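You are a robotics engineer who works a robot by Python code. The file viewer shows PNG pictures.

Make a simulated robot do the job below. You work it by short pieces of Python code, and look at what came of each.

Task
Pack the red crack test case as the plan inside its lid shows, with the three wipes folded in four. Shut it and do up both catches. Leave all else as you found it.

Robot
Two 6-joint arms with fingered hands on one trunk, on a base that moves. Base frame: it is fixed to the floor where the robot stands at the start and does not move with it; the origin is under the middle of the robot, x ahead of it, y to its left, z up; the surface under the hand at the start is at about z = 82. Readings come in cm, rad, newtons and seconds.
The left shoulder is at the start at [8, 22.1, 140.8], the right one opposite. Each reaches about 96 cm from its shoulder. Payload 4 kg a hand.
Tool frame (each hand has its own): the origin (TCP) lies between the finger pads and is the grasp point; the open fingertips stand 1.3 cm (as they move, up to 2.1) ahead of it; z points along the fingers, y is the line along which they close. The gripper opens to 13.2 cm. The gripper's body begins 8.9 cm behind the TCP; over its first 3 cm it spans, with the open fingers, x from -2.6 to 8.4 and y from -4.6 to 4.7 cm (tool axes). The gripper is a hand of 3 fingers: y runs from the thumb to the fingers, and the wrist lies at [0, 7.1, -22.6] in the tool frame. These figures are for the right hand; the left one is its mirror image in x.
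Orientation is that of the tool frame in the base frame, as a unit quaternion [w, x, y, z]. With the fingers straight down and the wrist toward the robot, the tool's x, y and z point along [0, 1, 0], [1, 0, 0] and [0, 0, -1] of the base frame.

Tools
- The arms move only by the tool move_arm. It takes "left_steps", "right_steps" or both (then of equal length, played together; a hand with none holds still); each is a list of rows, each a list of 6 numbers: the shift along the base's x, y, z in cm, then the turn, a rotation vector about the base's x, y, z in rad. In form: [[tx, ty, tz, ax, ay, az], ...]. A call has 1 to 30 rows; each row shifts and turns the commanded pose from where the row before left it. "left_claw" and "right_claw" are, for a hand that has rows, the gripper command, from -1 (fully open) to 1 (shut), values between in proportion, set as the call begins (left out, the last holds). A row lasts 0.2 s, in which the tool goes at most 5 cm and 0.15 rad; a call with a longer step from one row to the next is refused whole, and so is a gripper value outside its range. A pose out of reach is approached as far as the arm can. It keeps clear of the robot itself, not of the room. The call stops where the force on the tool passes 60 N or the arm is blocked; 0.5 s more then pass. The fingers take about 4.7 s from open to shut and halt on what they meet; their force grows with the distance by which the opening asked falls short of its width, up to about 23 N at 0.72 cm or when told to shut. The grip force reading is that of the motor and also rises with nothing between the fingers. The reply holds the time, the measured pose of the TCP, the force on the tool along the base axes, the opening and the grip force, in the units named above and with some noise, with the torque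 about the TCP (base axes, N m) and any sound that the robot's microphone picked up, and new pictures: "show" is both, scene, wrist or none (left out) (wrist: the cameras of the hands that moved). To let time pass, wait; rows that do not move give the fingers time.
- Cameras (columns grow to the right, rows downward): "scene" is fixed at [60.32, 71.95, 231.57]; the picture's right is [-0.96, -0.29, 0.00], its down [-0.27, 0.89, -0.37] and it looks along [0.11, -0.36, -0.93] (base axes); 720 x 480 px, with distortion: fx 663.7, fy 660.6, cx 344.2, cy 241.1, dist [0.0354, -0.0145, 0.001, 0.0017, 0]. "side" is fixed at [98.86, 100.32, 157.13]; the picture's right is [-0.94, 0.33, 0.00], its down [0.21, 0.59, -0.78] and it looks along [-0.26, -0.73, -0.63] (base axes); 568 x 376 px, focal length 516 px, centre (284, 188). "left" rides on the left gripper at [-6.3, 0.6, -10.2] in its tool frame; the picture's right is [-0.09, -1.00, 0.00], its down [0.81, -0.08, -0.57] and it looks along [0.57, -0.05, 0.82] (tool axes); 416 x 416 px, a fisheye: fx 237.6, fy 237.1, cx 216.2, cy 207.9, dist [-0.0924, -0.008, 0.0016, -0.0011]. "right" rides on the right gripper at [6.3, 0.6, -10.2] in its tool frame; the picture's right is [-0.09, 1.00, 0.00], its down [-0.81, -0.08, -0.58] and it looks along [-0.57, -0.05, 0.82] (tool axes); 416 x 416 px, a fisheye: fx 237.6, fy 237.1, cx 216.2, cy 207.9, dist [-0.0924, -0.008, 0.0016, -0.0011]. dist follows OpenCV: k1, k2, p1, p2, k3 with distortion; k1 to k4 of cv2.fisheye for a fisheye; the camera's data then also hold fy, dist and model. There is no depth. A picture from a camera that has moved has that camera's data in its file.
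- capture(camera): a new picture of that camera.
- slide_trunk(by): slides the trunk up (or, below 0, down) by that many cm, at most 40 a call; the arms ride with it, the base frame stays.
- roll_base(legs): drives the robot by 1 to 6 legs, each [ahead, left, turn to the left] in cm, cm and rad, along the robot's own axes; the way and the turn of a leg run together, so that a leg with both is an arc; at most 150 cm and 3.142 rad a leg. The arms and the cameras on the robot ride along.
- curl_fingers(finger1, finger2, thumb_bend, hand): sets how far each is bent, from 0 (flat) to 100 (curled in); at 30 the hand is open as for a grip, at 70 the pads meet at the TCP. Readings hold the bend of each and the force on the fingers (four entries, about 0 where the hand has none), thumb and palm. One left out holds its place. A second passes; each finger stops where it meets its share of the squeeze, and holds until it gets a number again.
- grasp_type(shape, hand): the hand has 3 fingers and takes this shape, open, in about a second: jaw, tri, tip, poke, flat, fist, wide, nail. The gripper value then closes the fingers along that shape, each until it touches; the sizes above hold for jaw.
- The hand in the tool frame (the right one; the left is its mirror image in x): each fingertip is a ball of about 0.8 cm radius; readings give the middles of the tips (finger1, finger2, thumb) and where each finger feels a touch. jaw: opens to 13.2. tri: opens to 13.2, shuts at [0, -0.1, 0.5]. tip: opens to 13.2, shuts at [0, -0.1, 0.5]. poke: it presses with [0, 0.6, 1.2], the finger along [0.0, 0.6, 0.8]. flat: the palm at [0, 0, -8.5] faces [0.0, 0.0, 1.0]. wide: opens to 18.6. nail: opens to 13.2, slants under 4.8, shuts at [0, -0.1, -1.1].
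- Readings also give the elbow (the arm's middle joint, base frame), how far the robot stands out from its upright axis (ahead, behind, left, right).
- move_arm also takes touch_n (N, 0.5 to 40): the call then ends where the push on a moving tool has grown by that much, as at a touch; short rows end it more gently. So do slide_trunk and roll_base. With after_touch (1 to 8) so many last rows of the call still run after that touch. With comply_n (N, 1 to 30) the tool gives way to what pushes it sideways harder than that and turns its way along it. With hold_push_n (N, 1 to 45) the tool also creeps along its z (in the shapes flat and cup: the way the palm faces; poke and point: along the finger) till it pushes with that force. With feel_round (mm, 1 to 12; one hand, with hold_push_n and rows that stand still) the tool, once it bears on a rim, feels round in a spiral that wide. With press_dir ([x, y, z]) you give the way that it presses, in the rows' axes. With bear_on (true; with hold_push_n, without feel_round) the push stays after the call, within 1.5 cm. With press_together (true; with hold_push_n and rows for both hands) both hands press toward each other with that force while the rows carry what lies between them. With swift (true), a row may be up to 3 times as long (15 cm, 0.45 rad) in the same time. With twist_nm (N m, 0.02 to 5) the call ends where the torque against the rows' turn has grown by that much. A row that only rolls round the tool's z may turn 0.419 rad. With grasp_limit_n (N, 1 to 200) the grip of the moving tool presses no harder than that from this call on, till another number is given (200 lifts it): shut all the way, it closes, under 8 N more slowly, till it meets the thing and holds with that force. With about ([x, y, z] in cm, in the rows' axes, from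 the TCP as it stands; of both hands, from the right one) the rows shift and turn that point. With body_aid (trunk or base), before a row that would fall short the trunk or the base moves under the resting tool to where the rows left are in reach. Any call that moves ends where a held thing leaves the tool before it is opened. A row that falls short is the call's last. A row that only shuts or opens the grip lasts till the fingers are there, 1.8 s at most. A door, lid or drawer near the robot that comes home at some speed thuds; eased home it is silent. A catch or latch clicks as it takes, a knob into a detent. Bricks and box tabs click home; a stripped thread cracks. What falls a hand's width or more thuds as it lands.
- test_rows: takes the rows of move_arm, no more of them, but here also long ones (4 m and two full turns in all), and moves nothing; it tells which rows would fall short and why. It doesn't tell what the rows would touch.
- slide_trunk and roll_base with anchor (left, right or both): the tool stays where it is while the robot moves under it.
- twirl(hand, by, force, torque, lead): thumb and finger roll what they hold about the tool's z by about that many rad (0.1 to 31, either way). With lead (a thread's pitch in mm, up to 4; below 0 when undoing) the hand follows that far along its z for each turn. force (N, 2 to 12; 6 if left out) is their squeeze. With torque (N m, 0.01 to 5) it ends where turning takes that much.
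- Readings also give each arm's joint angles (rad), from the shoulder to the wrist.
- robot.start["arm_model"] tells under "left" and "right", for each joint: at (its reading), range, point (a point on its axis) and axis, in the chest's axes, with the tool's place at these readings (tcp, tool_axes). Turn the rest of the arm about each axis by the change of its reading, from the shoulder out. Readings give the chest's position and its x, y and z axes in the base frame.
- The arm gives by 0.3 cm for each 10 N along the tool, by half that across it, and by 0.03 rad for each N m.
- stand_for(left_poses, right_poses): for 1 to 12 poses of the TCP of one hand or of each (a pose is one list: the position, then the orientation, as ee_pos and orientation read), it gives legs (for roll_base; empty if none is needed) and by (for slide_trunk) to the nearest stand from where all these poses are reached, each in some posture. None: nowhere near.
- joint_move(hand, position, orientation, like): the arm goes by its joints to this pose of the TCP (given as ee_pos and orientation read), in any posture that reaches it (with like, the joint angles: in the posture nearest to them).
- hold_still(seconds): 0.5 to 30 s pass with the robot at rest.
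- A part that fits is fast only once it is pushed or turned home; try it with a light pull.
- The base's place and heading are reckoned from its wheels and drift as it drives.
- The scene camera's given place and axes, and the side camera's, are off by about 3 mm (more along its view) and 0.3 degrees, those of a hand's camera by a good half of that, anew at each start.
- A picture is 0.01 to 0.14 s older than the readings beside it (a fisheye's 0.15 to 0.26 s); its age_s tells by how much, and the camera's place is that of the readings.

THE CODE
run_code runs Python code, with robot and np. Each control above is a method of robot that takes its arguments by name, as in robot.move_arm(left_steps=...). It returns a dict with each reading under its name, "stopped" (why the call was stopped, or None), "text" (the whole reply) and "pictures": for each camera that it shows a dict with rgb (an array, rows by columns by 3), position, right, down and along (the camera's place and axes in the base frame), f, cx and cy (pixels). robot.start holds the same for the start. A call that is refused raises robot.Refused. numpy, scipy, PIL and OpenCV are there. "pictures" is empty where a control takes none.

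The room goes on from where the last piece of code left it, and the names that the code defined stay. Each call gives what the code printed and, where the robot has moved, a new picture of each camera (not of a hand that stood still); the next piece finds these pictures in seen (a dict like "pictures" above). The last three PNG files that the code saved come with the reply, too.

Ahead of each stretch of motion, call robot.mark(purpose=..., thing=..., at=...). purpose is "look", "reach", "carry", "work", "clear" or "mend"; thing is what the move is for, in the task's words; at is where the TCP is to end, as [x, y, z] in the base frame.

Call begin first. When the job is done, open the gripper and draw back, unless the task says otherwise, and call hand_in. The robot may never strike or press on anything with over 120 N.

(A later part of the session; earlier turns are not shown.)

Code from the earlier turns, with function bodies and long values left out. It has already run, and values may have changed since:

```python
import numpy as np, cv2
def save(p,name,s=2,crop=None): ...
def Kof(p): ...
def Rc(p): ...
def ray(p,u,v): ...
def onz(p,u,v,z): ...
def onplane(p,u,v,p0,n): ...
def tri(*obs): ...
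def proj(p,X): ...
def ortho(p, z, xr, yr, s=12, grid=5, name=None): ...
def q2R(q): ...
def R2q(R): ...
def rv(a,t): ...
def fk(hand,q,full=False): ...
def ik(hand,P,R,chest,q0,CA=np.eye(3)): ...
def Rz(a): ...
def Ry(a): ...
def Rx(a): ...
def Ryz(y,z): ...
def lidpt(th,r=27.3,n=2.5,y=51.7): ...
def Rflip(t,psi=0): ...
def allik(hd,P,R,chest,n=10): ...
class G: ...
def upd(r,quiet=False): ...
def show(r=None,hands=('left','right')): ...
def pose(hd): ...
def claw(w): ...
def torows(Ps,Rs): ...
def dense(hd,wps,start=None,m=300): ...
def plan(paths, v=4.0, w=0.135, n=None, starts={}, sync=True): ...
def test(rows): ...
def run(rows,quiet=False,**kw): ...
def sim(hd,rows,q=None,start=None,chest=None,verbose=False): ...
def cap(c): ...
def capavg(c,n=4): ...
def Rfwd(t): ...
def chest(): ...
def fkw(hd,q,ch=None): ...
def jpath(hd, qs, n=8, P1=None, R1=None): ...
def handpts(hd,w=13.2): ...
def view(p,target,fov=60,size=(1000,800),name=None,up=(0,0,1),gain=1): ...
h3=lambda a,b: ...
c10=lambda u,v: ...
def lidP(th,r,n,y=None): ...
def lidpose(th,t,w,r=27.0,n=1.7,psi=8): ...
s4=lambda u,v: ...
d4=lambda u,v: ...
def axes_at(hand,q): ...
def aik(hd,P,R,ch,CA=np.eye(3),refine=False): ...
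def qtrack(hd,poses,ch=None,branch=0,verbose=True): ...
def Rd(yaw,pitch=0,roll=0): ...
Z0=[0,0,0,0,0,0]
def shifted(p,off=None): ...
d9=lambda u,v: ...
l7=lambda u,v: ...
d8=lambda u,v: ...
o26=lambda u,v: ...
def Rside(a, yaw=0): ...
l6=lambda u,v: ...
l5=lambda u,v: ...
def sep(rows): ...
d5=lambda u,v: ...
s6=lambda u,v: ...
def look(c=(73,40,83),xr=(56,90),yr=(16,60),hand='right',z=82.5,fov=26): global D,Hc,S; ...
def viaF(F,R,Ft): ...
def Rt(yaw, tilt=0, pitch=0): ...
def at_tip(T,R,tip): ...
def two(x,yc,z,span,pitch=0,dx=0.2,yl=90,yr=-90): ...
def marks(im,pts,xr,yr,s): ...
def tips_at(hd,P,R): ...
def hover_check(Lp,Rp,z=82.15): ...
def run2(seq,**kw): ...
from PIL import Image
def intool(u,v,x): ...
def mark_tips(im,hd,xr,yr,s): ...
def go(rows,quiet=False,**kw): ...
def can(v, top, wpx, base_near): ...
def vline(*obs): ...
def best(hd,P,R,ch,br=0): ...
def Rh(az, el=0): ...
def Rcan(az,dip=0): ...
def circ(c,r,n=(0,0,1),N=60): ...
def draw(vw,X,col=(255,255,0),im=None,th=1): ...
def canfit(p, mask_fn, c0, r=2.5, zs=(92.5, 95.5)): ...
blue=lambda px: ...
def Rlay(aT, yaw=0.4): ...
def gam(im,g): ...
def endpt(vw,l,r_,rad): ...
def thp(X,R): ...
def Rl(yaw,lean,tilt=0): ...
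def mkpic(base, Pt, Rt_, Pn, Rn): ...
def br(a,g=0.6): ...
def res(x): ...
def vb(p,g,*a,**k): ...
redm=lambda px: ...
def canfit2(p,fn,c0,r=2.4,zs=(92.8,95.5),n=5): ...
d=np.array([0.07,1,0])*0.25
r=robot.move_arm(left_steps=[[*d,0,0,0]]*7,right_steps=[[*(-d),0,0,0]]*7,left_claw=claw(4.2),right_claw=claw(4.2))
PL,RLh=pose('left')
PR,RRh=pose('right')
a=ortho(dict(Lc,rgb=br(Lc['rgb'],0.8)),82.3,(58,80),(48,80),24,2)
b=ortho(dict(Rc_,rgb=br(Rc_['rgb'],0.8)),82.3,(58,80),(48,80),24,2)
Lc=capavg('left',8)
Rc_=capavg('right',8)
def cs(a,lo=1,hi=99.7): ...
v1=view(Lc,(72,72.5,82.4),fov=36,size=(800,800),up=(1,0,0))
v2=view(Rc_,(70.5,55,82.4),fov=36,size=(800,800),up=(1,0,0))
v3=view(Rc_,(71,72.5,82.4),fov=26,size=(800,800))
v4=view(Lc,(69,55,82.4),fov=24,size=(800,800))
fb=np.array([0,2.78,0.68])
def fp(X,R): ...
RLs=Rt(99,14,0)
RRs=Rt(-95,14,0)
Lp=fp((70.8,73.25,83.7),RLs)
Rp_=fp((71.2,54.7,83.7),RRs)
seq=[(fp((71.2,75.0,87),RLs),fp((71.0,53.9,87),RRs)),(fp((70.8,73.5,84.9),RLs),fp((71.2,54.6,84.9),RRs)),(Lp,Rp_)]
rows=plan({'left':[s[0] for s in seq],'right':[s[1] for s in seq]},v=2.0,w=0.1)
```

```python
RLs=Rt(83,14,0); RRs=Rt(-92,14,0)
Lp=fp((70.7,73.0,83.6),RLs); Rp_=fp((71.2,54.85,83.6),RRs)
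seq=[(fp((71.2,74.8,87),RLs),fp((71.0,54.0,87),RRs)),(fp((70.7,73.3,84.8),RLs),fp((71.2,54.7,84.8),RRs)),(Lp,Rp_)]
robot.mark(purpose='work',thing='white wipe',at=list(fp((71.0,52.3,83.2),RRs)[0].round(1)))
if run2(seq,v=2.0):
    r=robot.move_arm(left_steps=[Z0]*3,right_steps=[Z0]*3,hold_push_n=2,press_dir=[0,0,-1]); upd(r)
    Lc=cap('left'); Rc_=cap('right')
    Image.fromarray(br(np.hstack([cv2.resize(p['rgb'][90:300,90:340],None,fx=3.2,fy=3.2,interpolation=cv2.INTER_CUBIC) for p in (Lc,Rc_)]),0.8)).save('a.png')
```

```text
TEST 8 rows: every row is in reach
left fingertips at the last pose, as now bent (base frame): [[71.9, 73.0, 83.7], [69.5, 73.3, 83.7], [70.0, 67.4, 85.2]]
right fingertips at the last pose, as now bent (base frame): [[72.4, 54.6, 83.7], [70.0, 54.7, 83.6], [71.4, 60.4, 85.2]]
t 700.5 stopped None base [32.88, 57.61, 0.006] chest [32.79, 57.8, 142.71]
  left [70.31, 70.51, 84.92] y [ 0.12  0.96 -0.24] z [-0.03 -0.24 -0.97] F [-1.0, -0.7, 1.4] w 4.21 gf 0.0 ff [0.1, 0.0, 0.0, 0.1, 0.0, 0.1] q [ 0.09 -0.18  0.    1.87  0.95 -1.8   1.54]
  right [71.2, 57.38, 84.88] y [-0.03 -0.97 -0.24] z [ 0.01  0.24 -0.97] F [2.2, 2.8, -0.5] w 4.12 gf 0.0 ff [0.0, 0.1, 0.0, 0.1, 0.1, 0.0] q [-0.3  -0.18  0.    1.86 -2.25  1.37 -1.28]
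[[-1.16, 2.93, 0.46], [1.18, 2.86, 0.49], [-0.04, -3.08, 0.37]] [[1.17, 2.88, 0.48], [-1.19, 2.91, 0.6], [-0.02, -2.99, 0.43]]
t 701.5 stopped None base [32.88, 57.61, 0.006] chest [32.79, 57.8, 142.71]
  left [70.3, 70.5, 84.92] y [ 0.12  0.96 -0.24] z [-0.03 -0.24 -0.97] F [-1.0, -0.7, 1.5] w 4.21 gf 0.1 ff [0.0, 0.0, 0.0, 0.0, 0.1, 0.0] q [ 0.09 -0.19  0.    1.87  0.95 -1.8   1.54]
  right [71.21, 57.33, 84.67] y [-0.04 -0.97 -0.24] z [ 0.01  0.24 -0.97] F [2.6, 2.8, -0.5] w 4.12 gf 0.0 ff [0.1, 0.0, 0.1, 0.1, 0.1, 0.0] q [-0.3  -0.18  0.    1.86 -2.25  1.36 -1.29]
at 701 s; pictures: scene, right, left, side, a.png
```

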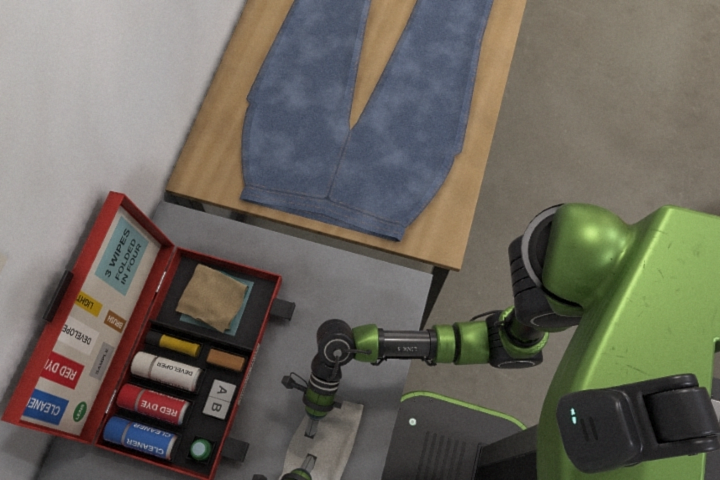

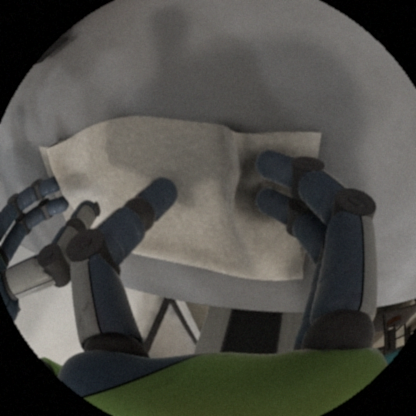

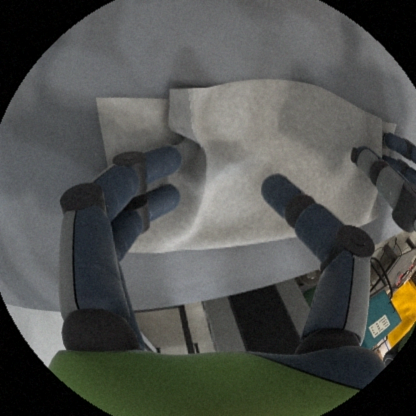

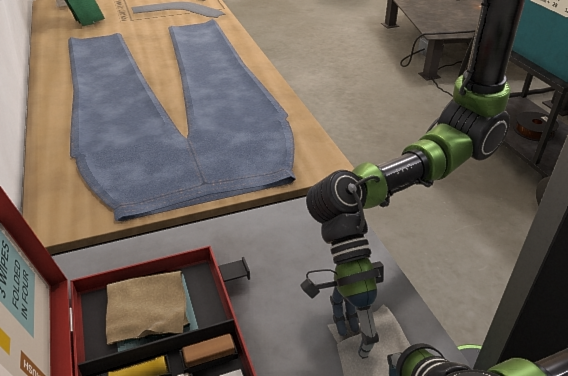

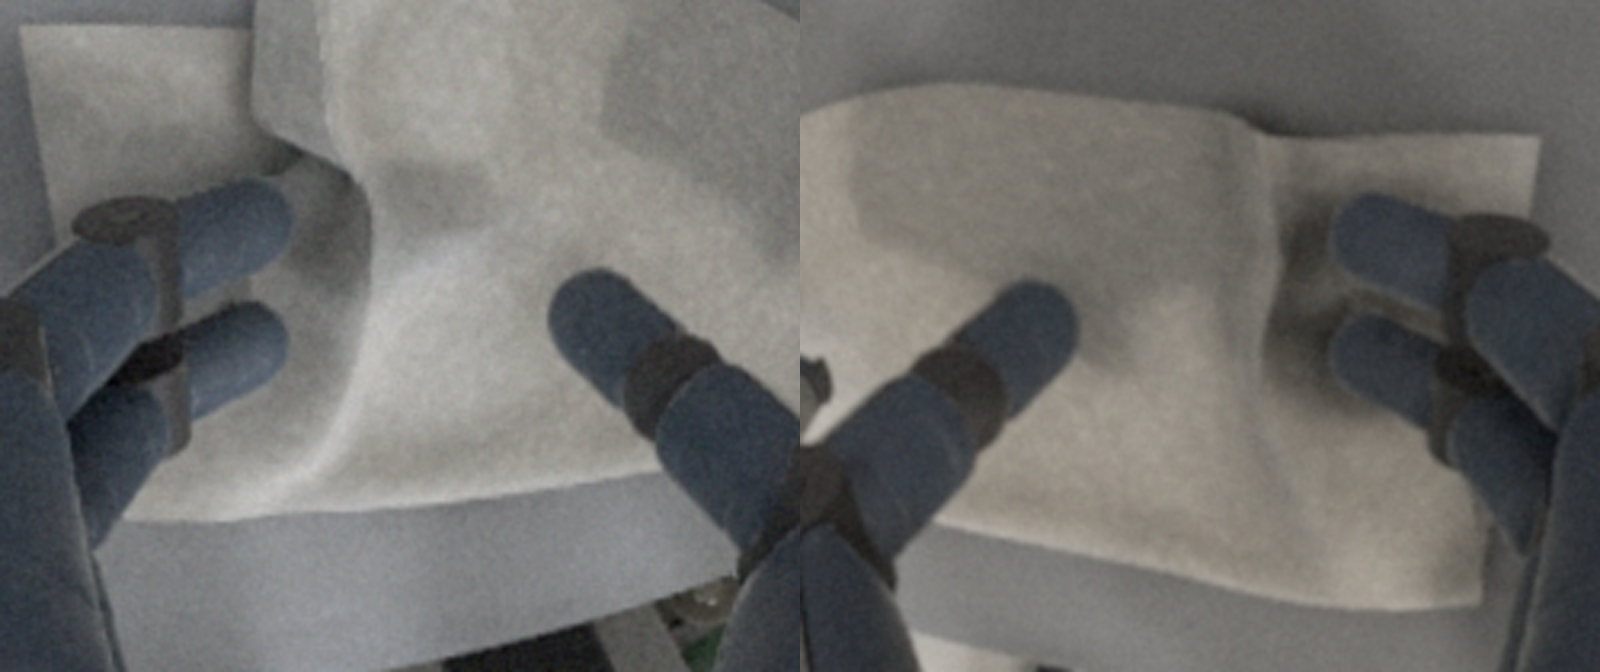

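```python
r=robot.move_arm(left_steps=[[0,0,-0.25,0,0,0],[0,0,-0.2,0,0,0],Z0,Z0],right_steps=[[0,0,-0.12,0,0,0],[0,0,-0.1,0,0,0],Z0,Z0],hold_push_n=3.5,press_dir=[0,0,-1]); upd(r)
n=8
r=robot.move_arm(left_steps=[[0.02,3.2/n,0,0,0,0]]*n,right_steps=[[0,-2.4/n,0,0,0,0]]*n,hold_push_n=3.5,press_dir=[0,0,-1]); upd(r)
Lc=capavg('left',3); Rc_=capavg('right',3)
a=ortho(Lc,82.3,(58,80),(58,82),32,2); b=ortho(Rc_,82.3,(58,80),(46,70),32,2)
Image.fromarray(cs(np.hstack([np.array(a),np.array(b)]))).save('a.png')
```

```text
t 702.7 stopped None base [32.88, 57.61, 0.006] chest [32.73, 57.78, 142.72]
  left [70.32, 70.48, 84.63] y [ 0.12  0.96 -0.24] z [-0.03 -0.24 -0.97] F [-1.2, -0.7, 1.2] w 4.21 gf 0.0 ff [0.1, 0.0, 0.0, 0.1, 0.0, 0.1] q [ 0.08 -0.18  0.    1.86  0.94 -1.8   1.53]
  right [71.3, 57.35, 84.1] y [-0.04 -0.97 -0.24] z [ 0.01  0.24 -0.97] F [1.8, 1.8, 4.7] w 4.13 gf 0.0 ff [0.0, 0.0, 0.0, 0.0, 0.0, 0.0] q [-0.3  -0.18  0.    1.84 -2.25  1.35 -1.3 ]
t 705.0 stopped None base [32.88, 57.61, 0.006] chest [32.75, 57.83, 142.72]
  left [70.47, 73.72, 84.26] y [ 0.11  0.96 -0.24] z [-0.03 -0.24 -0.97] F [-1.3, -1.1, 0.8] w 4.21 gf 0.1 ff [0.0, 0.0, 0.0, 0.1, 0.0, 0.1] q [ 0.18 -0.17  0.    1.83  0.94 -1.87  1.46]
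  right [71.33, 55.03, 84.15] y [-0.03 -0.97 -0.24] z [ 0.01  0.24 -0.97] F [2.5, 4.1, 5.9] w 4.12 gf 0.0 ff [0.1, 0.0, 0.0, 0.1, 0.0, 0.0] q [-0.22 -0.2   0.    1.85 -2.23  1.41 -1.35]
at 705 s; pictures: scene, right, left, side, a.png
```

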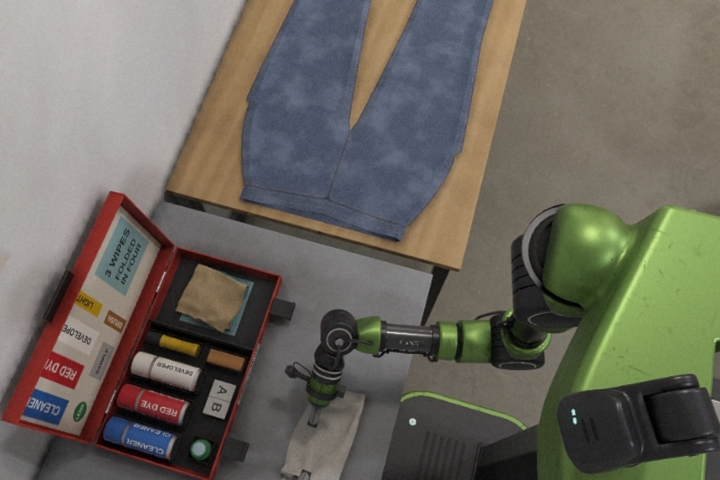

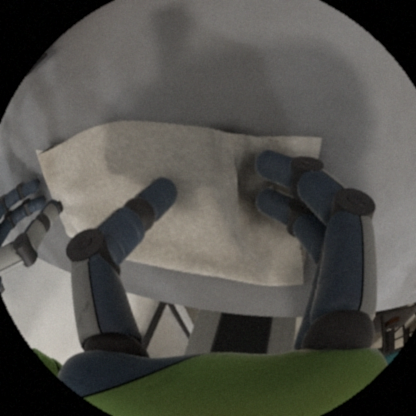

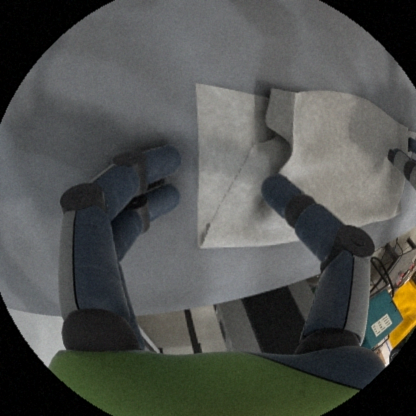

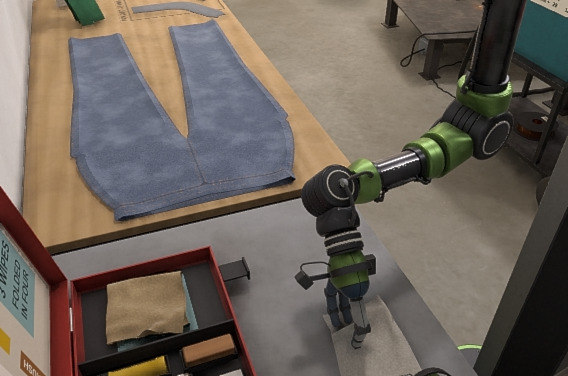

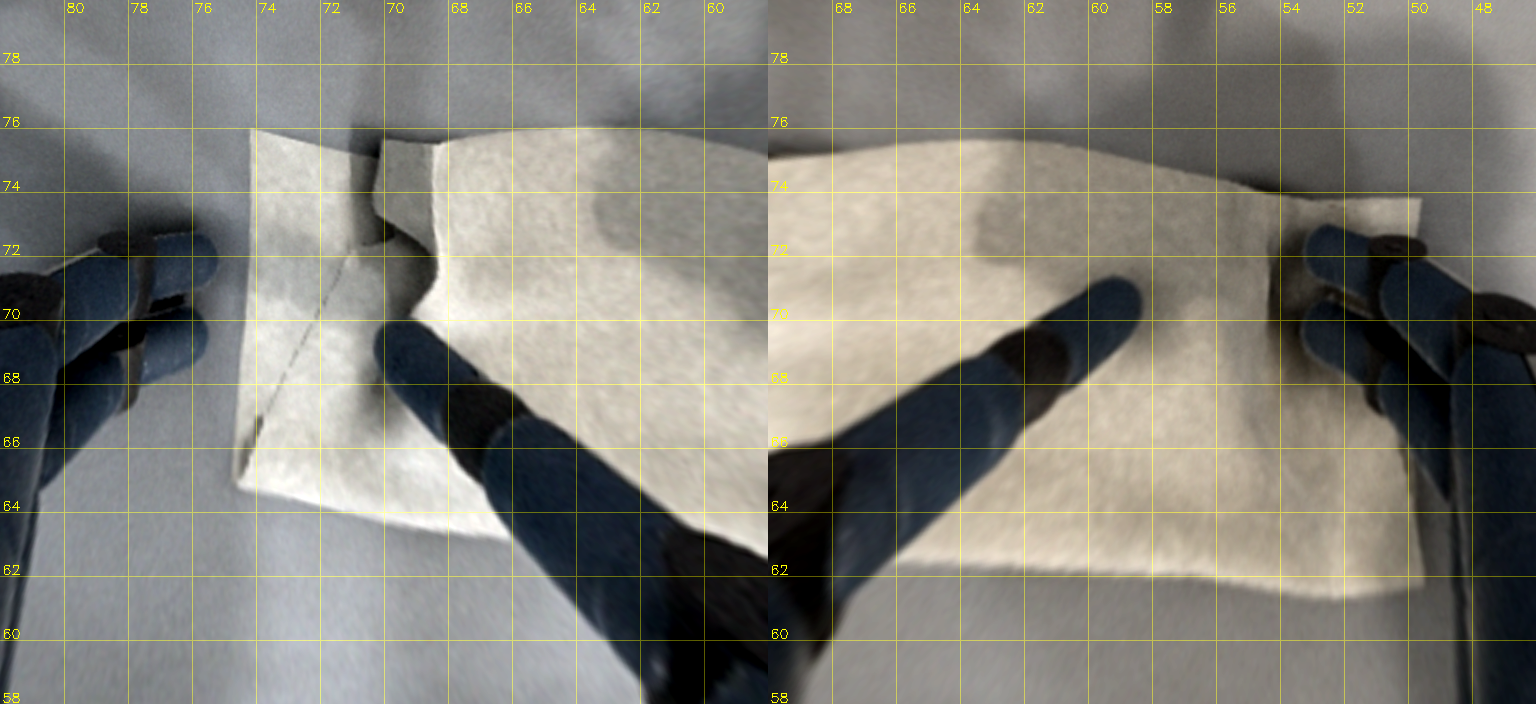

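```python
RLs=Rt(73,16,0)
Lp=fp((70.7,71.1,83.5),RLs); print(best('left',Lp[0],RLs,chest()[0]))
rows=plan({'left':[fp((70.9,74.6,84.9),Rt(80,15,0)),fp((70.7,71.6,84.6),RLs),Lp]},v=1.6)
robot.mark(purpose='mend',thing='white wipe',at=list(fp((71.2,74.2,83.0),RLs)[0].round(1)))
if go(rows) is not None:
    r=robot.move_arm(left_steps=[[0,0,-0.15,0,0,0]]*6,touch_n=3); upd(r)
    Lc=capavg('left',3)
    a=ortho(Lc,82.3,(60,80),(60,80),40,1); Image.fromarray(cs(a)).save('a.png')
```

```text
0.10(j5) j0 0.04 j1 -0.13 j3 1.79 j5 -1.90
TEST 5 rows: every row is in reach
left fingertips at the last pose, as now bent (base frame): [[71.9, 70.9, 83.7], [69.6, 71.6, 83.7], [69.1, 65.7, 85.4]]
t 706.5 stopped None base [32.88, 57.62, 0.006] chest [32.75, 57.82, 142.71]
  left [70.03, 68.74, 84.97] y [ 0.29  0.92 -0.27] z [-0.08 -0.26 -0.96] F [-1.2, 0.2, 2.1] w 4.21 gf 0.1 ff [0.0, 0.1, 0.0, 0.0, 0.0, 0.0] q [ 0.03 -0.13  0.    1.81  0.97 -1.91  1.46]
  right [71.32, 55.03, 84.15] y [-0.03 -0.97 -0.24] z [ 0.01  0.24 -0.97] F [2.8, 4.3, 5.6] w 4.12 gf 0.1 ff [0.0, 0.0, 0.1, 0.0, 0.0, 0.0] q [-0.23 -0.2   0.    1.86 -2.23  1.41 -1.34]
t 708.6 stopped stopped in row 6 (left hand): the force on the tool changed by as much as was asked; the commanded pose now lies on the row's line, as far along as the tool got base [32.88, 57.61, 0.006] chest [32.74, 57.8, 142.71]
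  left [69.99, 68.73, 84.28] y [ 0.29  0.92 -0.27] z [-0.08 -0.26 -0.96] F [0.1, -0.6, 1.5] w 4.21 gf 0.1 ff [0.0, 0.0, 0.0, 0.0, 0.1, 0.1] q [ 0.03 -0.13  0.    1.79  0.97 -1.89  1.44]
  right [71.33, 54.98, 84.24] y [-0.03 -0.97 -0.23] z [ 0.01  0.23 -0.97] F [1.5, 2.7, 3.3] w 4.14 gf 0.0 ff [0.1, 0.0, 0.0, 0.0, 0.1, 0.0] q [-0.23 -0.2   0.    1.86 -2.24  1.41 -1.34]
at 709 s; pictures: scene, left, side, a.png
```

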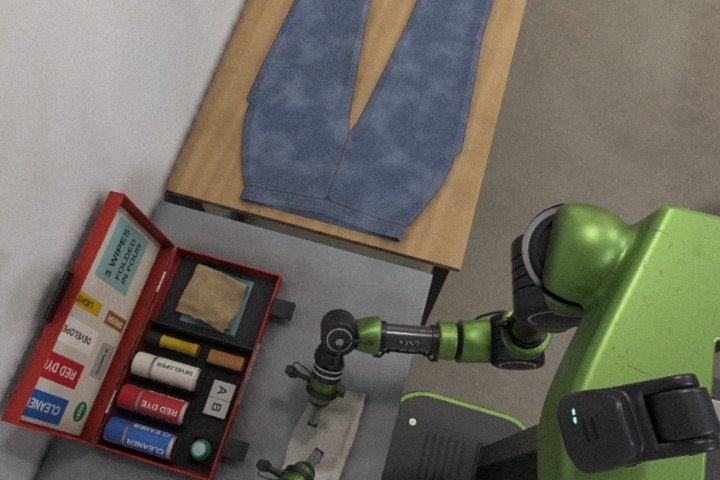

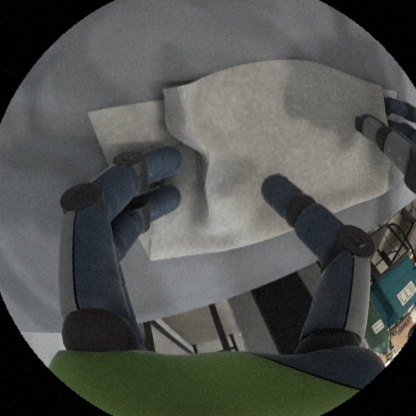

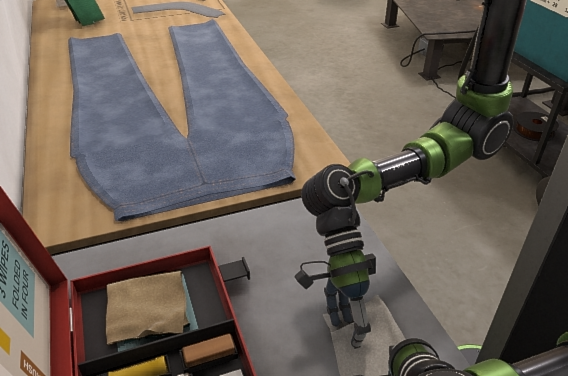

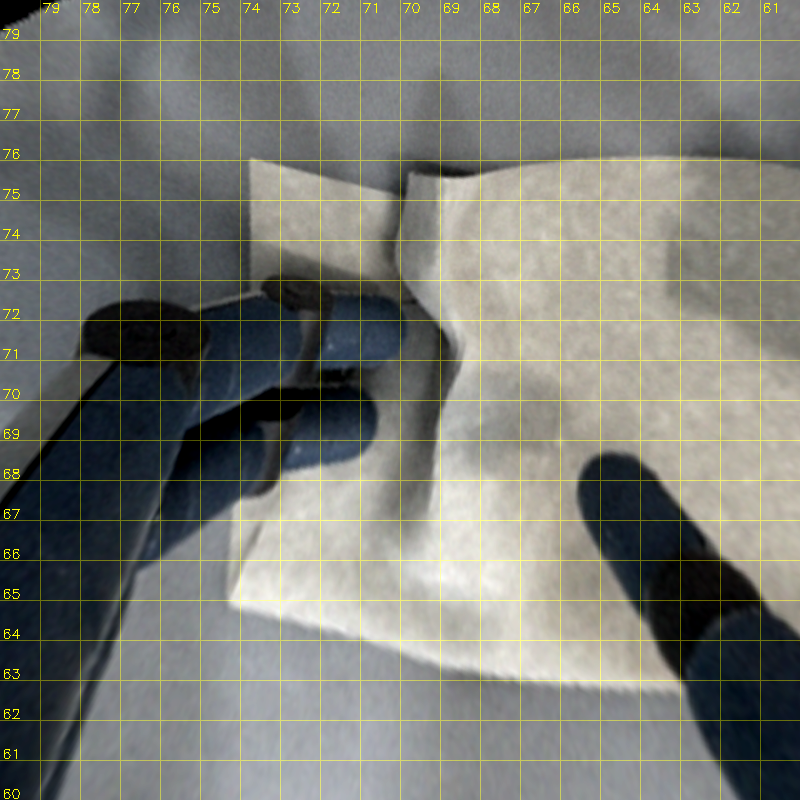

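```python
n=8; d=np.array([0.45,3.0,0])/n
r=robot.move_arm(left_steps=[Z0]*2+[[*d,0,0,0]]*n,right_steps=[Z0]*(n+2),hold_push_n=4.5,press_dir=[0,0,-1]); upd(r)
Lc=capavg('left',3); Rc_=capavg('right',3)
a=ortho(Lc,82.3,(58,80),(58,82),32,2); b=ortho(Rc_,82.3,(58,80),(46,70),32,2)
Image.fromarray(cs(np.hstack([np.array(a),np.array(b)]))).save('a.png')
```

```text
t 711.2 stopped None base [32.88, 57.61, 0.006] chest [32.68, 57.74, 142.72]
  left [70.47, 71.61, 84.22] y [ 0.29  0.92 -0.27] z [-0.08 -0.26 -0.96] F [-0.5, -4.0, 6.5] w 4.17 gf 0.0 ff [0.1, 0.0, 0.1, 0.1, 0.0, 0.0] q [ 0.12 -0.11  0.    1.77  0.96 -1.96  1.39]
  right [71.34, 54.95, 84.11] y [-0.03 -0.97 -0.24] z [ 0.01  0.24 -0.97] F [1.5, 3.1, 6.4] w 4.06 gf 0.0 ff [0.0, 0.0, 0.1, 0.1, 0.1, 0.0] q [-0.23 -0.2   0.    1.85 -2.24  1.4  -1.34]
at 711 s; pictures: scene, left, side, a.png
```

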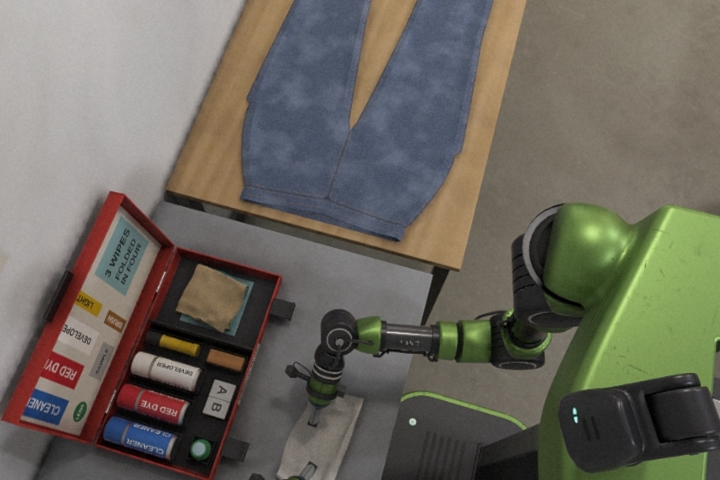

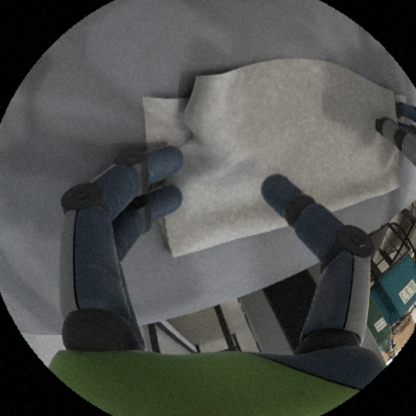

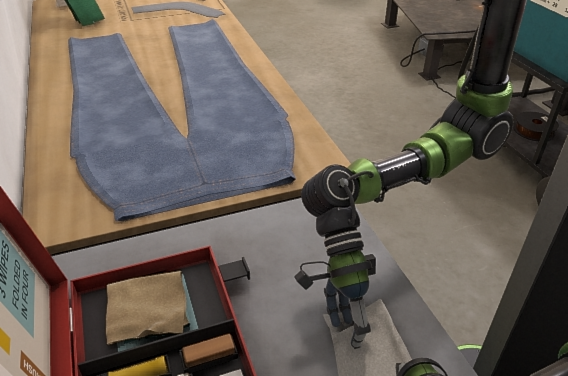

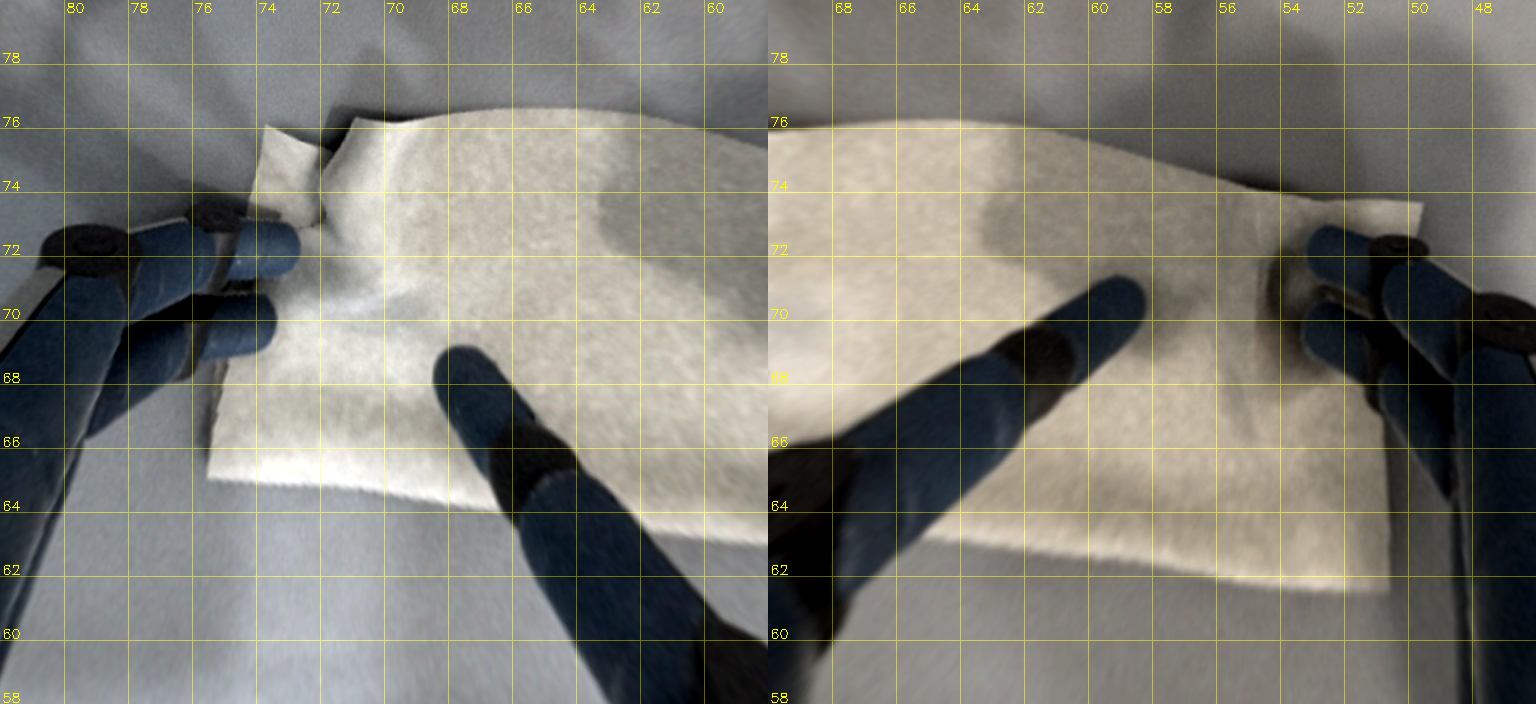

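```python
n=6; d=np.array([0.15,-1.9,0])/n
r=robot.move_arm(left_steps=[Z0]*n,right_steps=[[*d,0,0,0]]*n,hold_push_n=4.5,press_dir=[0,0,-1]); upd(r)
PL,RLh=pose('left'); PR,RRh=pose('right')
robot.mark(purpose='clear',thing='white wipe',at=[70,57,92])
rows=plan({'left':[(PL+[0,0.4,2.5],RLh),(PL+[2.5,5.5,8],Rt(85,4,-3))],'right':[(PR+[0,-0.3,2.5],RRh),([70,57.5,92],Rd(-94,-3))]},v=2.5); go(rows,right_claw=claw(3.8))
sc=capavg('scene',2); Lc=capavg('left',5); Rc_=capavg('right',5)
a=ortho(Lc,82.3,(58,80),(47,79),24,2); b=ortho(Rc_,82.3,(58,80),(47,79),24,2)
Image.fromarray(cs(np.hstack([np.array(a),np.array(b)]))).save('a.png')
```

```text
t 713.1 stopped None base [32.89, 57.62, 0.006] chest [32.71, 57.8, 142.72]
  left [70.46, 71.68, 84.35] y [ 0.29  0.92 -0.27] z [-0.08 -0.26 -0.96] F [0.1, -3.1, 4.7] w 4.24 gf 0.0 ff [0.1, 0.0, 0.0, 0.0, 0.0, 0.0] q [ 0.12 -0.12  0.    1.77  0.96 -1.97  1.39]
  right [71.45, 53.12, 84.12] y [-0.03 -0.97 -0.24] z [ 0.01  0.24 -0.97] F [1.9, 5.9, 5.5] w 4.23 gf 0.2 ff [0.0, 0.1, 0.1, 0.0, 0.0, 0.0] q [-0.17 -0.2   0.    1.86 -2.22  1.45 -1.38]
TEST 6 rows: every row is in reach
left fingertips at the last pose, as now bent (base frame): [[74.5, 80.1, 91.4], [72.1, 80.3, 91.3], [72.7, 74.1, 91.9]]
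right fingertips at the last pose, as now bent (base frame): [[71.0, 54.5, 91.3], [68.6, 54.7, 91.2], [70.2, 60.5, 91.4]]
t 715.7 stopped None base [32.88, 57.61, 0.006] chest [32.8, 57.82, 142.71]
  left [72.98, 77.26, 92.03] y [ 0.09  0.99 -0.07] z [ 0.04 -0.07 -1.  ] F [0.5, -0.1, -1.7] w 4.21 gf 0.0 ff [0.1, 0.0, 0.0, 0.0, 0.0, 0.1] q [ 0.18 -0.12  0.    2.07  0.83 -1.99  1.62]
  right [70.01, 57.48, 91.84] y [-0.07 -1.   -0.01] z [ 0.05  0.   -1.  ] F [2.5, 2.3, -0.6] w 3.86 gf 0.0 ff [0.1, 0.0, 0.0, 0.0, 0.0, 0.0] q [-0.49 -0.16  0.    2.11 -2.59  1.5  -0.94]
at 716 s; pictures: scene, right, left, side, a.png
```

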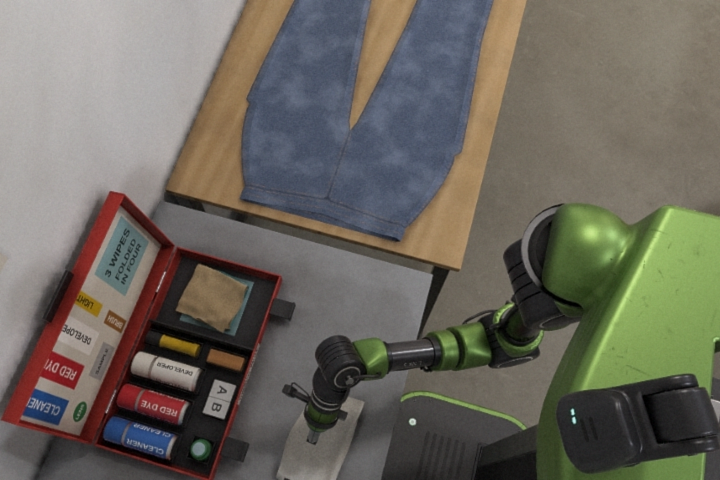

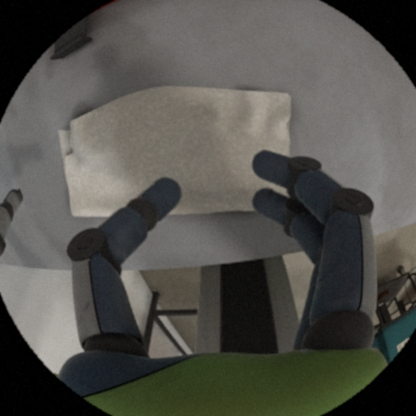

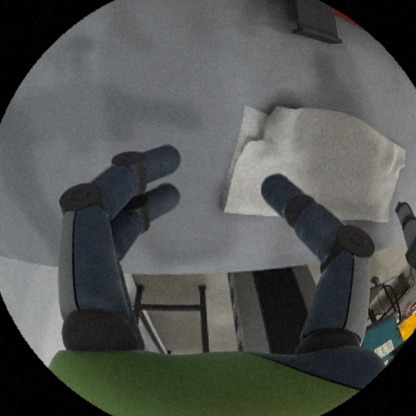

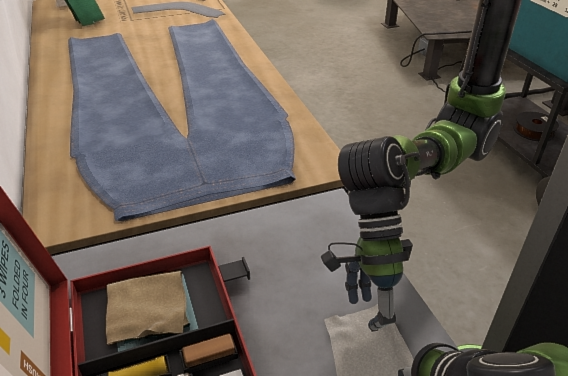

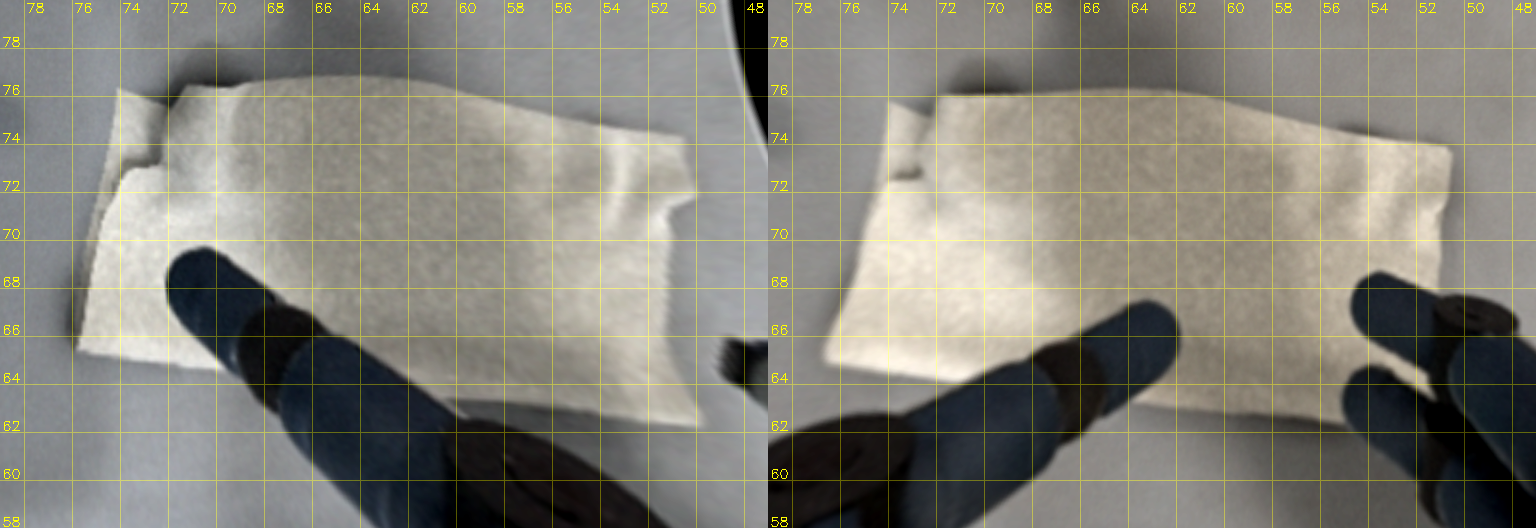

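```python
Pm=np.array([69.75,62.85,84.0]); Rm_=Rd(-96)
rows=plan({'left':[((74.5,85,95),Rt(90,0,-5)),((75.5,90,97),Rt(92,0,-8))],'right':[(Pm+[0,-1.5,4.5],Rd(-95,-1)),(Pm,Rm_)]},v=2.2)
robot.mark(purpose='reach',thing='white wipe',at=list(Pm))
if go(rows,left_claw=claw(1.0)) is not None:
    r=robot.move_arm(right_steps=[Z0]*4,hold_push_n=5); upd(r)
    robot.mark(purpose='work',thing='white wipe',at=[69.75,62.85,83.5])
    r=robot.move_arm(right_steps=[Z0]*4,hold_push_n=5,right_claw=1); upd(r)
    print(G.last['right_fingertips'])
    Rc_=capavg('right',3); Lc=capavg('left',3)
    v1=view(Rc_,Pm-[0,0,1],fov=75,size=(800,700),up=(1,0,0)); v2=view(Lc,Pm-[0,0,1],fov=35,size=(800,700))
    Image.fromarray(np.hstack([cs(v1['rgb']),cs(v2['rgb'])])).save('a.png')
```

```text
TEST 8 rows: left hand would fall short: row 2, 3, 4, 5, 6, 7 (row 2: joint 5 at its end (1 is at the shoulder); short by 0.9 cm and 0.0 rad; the last pose is in reach with the trunk moved by 10.0 cm; with body_aid the robot looks for a place from which the rows are in reach)
left fingertips at the last pose, as now bent (base frame): [[76.7, 93.0, 96.6], [74.3, 92.8, 96.4], [75.7, 86.9, 96.7]]
right fingertips at the last pose, as now bent (base frame): [[70.7, 60.0, 83.4], [68.3, 60.3, 83.4], [70.0, 65.6, 83.5]]
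NOT RUN
at 716 s; pictures: scene, side
```

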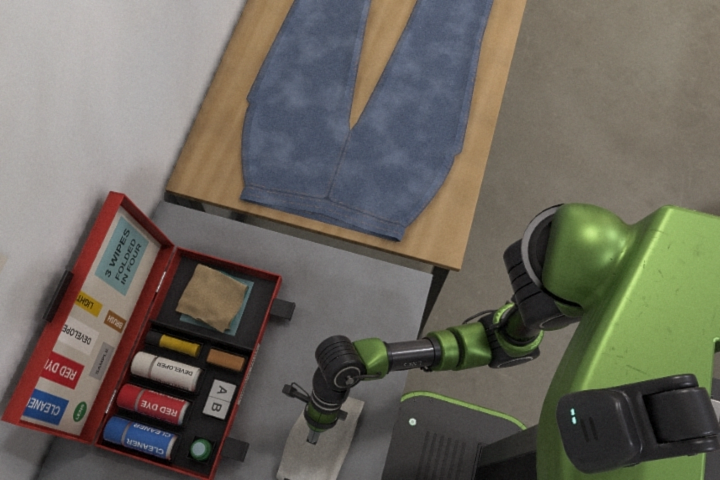

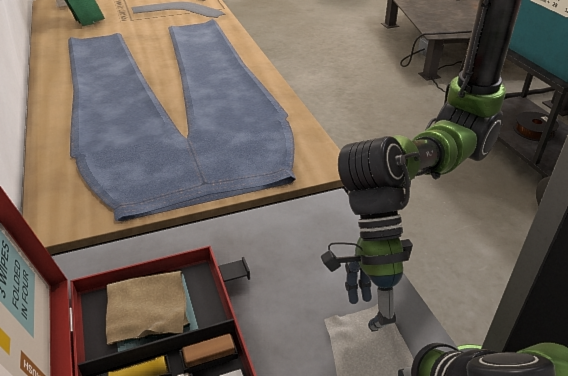

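```python
rows=plan({'left':[((75,84,94.5),Rt(95,0,-10)),((77,89,97),Rt(104,0,-16))],'right':[(Pm+[0,-1.5,4.5],Rd(-95,-1)),(Pm,Rm_)]},v=2.2)
if go(rows,left_claw=claw(2.4)) is not None:
    r=robot.move_arm(right_steps=[Z0]*4,hold_push_n=5); upd(r)
    robot.mark(purpose='work',thing='white wipe',at=[69.75,62.85,83.5])
    r=robot.move_arm(right_steps=[Z0]*4,hold_push_n=5,right_claw=1); upd(r)
    print(G.last['right_fingertips'])
    Rc_=capavg('right',3); Lc=capavg('left',3)
    v1=view(Rc_,Pm-[0,0,1],fov=75,size=(800,700),up=(1,0,0)); v2=view(Lc,Pm-[0,0,1],fov=35,size=(800,700))
    Image.fromarray(np.hstack([cs(v1['rgb']),cs(v2['rgb'])])).save('a.png')
```

```text
TEST 8 rows: every row is in reach
left fingertips at the last pose, as now bent (base frame): [[77.6, 92.2, 96.6], [75.3, 91.5, 96.1], [77.8, 86.0, 96.9]]
right fingertips at the last pose, as now bent (base frame): [[70.7, 60.0, 83.4], [68.3, 60.3, 83.4], [70.0, 65.6, 83.5]]
t 718.3 stopped None base [32.88, 57.61, 0.006] chest [32.81, 57.87, 142.71]
  left [77.02, 89.07, 97.01] y [-0.23  0.97 -0.07] z [ 0.27 -0.   -0.96] F [0.6, -0.3, -1.5] w 2.32 gf 0.0 ff [0.0, 0.0, 0.0, 0.0, 0.0, 0.0] q [ 0.51 -0.08  0.    2.15  0.87 -1.91  1.58]
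  right [69.74, 62.86, 83.93] y [-0.1  -0.99  0.01] z [-0.   -0.01 -1.  ] F [2.7, 2.0, -0.3] w 3.86 gf 0.1 ff [0.0, 0.1, 0.1, 0.1, 0.1, 0.0] q [-0.62 -0.09  0.    1.82 -2.61  1.27 -0.89]
t 719.4 stopped None base [32.88, 57.61, 0.006] chest [32.72, 57.85, 142.73]
  left [76.94, 88.96, 97.1] y [-0.23  0.97 -0.07] z [ 0.27 -0.   -0.96] F [1.0, 0.7, -1.5] w 2.32 gf 0.1 ff [0.1, 0.0, 0.0, 0.0, 0.0, 0.0] q [ 0.5  -0.08  0.    2.15  0.87 -1.91  1.58]
  right [69.75, 62.89, 83.43] y [-0.1  -0.99  0.  ] z [-0. -0. -1.] F [2.1, 2.3, 6.3] w 3.92 gf 0.0 ff [0.0, 0.1, 0.0, 0.0, 0.0, 0.2] q [-0.61 -0.09  0.    1.8  -2.61  1.25 -0.9 ]
t 722.6 stopped None base [32.88, 57.62, 0.006] chest [32.76, 57.86, 142.72]
  left [76.98, 88.99, 97.1] y [-0.23  0.97 -0.07] z [ 0.27 -0.   -0.96] F [0.5, 0.3, -1.6] w 2.32 gf 0.0 ff [0.0, 0.0, 0.1, 0.0, 0.1, 0.1] q [ 0.5  -0.08  0.    2.15  0.87 -1.91  1.58]
  right [69.77, 62.91, 83.47] y [-0.1  -0.99  0.  ] z [-0. -0. -1.] F [2.2, 0.9, 4.9] w 0.0 gf 23.2 ff [0.1, 0.0, 0.0, 0.0, 0.0, 0.0] q [-0.62 -0.09  0.    1.8  -2.61  1.25 -0.9 ]
[[1.24, 0.3, 0.47], [-1.21, 0.27, 0.53], [0.0, -1.14, 0.35]]
at 723 s; pictures: scene, right, left, side, a.png
```

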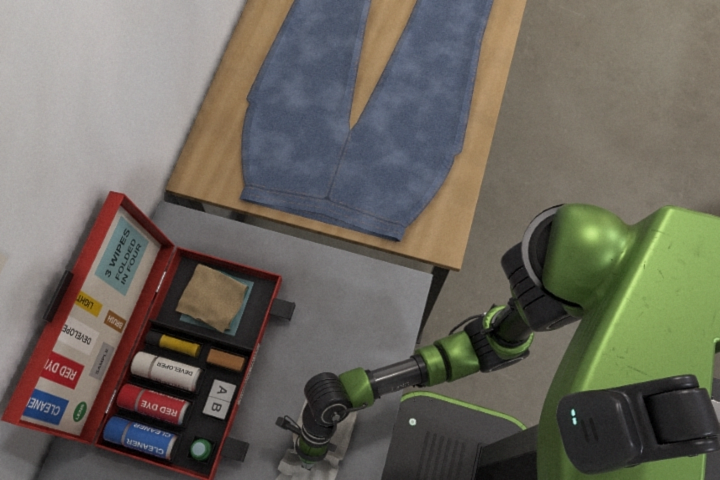

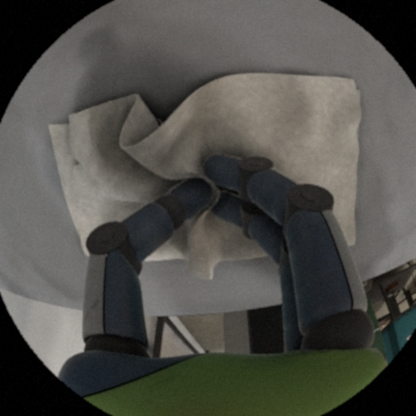

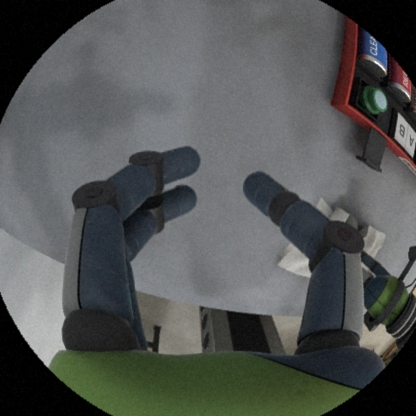

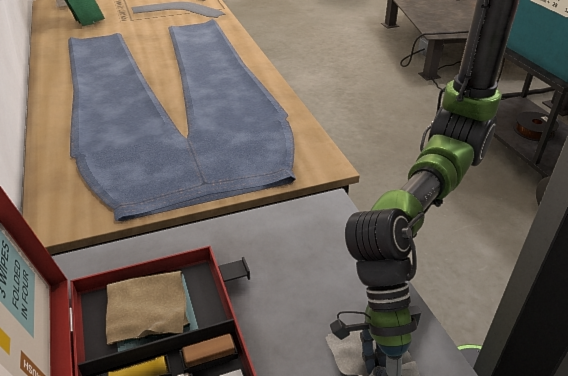

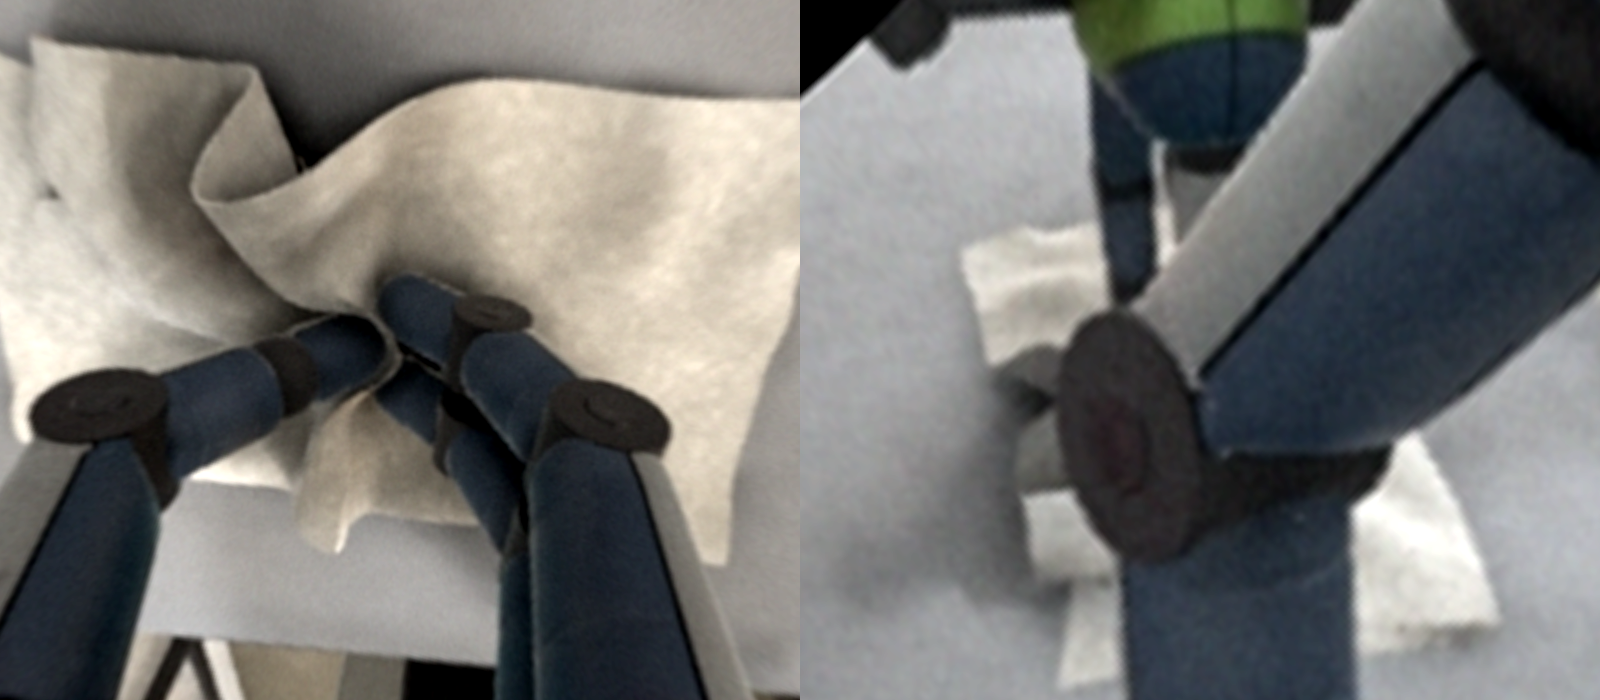

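```python
P,R=pose('right')
rows=plan({'right':[(P+[0,0,6],R),(P+[1,-1.5,16.3],Rd(-94,-4))]},v=1.6)
robot.mark(purpose='work',thing='white wipe',at=list((P+[1,-1.5,16.3]).round(1)))
go(rows)
P,R=pose('right')
Rc_=capavg('right',2); Lc=capavg('left',3); sd=capavg('side',3)
v1=view(shifted(sd),P-[0,0,7],fov=18,size=(800,800)); v2=view(Lc,P-[0,0,7],fov=40,size=(800,800))
Image.fromarray(np.hstack([cs(v1['rgb']),cs(v2['rgb'])])).save('a.png')
```

```text
TEST 12 rows: every row is in reach
right fingertips at the last pose, as now bent (base frame): [[72.0, 61.0, 99.1], [69.6, 61.1, 98.9], [70.9, 62.4, 99.2]]
t 725.5 stopped None base [32.88, 57.61, 0.006] chest [32.83, 57.87, 142.71]
  left [77.02, 89.0, 97.08] y [-0.23  0.97 -0.07] z [ 0.27 -0.   -0.96] F [1.0, 0.6, -1.7] w 2.32 gf 0.0 ff [0.1, 0.1, 0.1, 0.0, 0.0, 0.0] q [ 0.51 -0.08  0.    2.15  0.87 -1.91  1.58]
  right [70.78, 61.37, 99.51] y [-0.07 -1.   -0.01] z [ 0.06  0.   -1.  ] F [2.1, 2.2, -1.3] w 0.0 gf 22.9 ff [0.0, 0.0, 0.0, 0.0, 0.0, 0.0] q [-0.58 -0.01  0.    2.2  -2.63  1.66 -0.75]
at 727 s; pictures: scene, right, side, a.png
```

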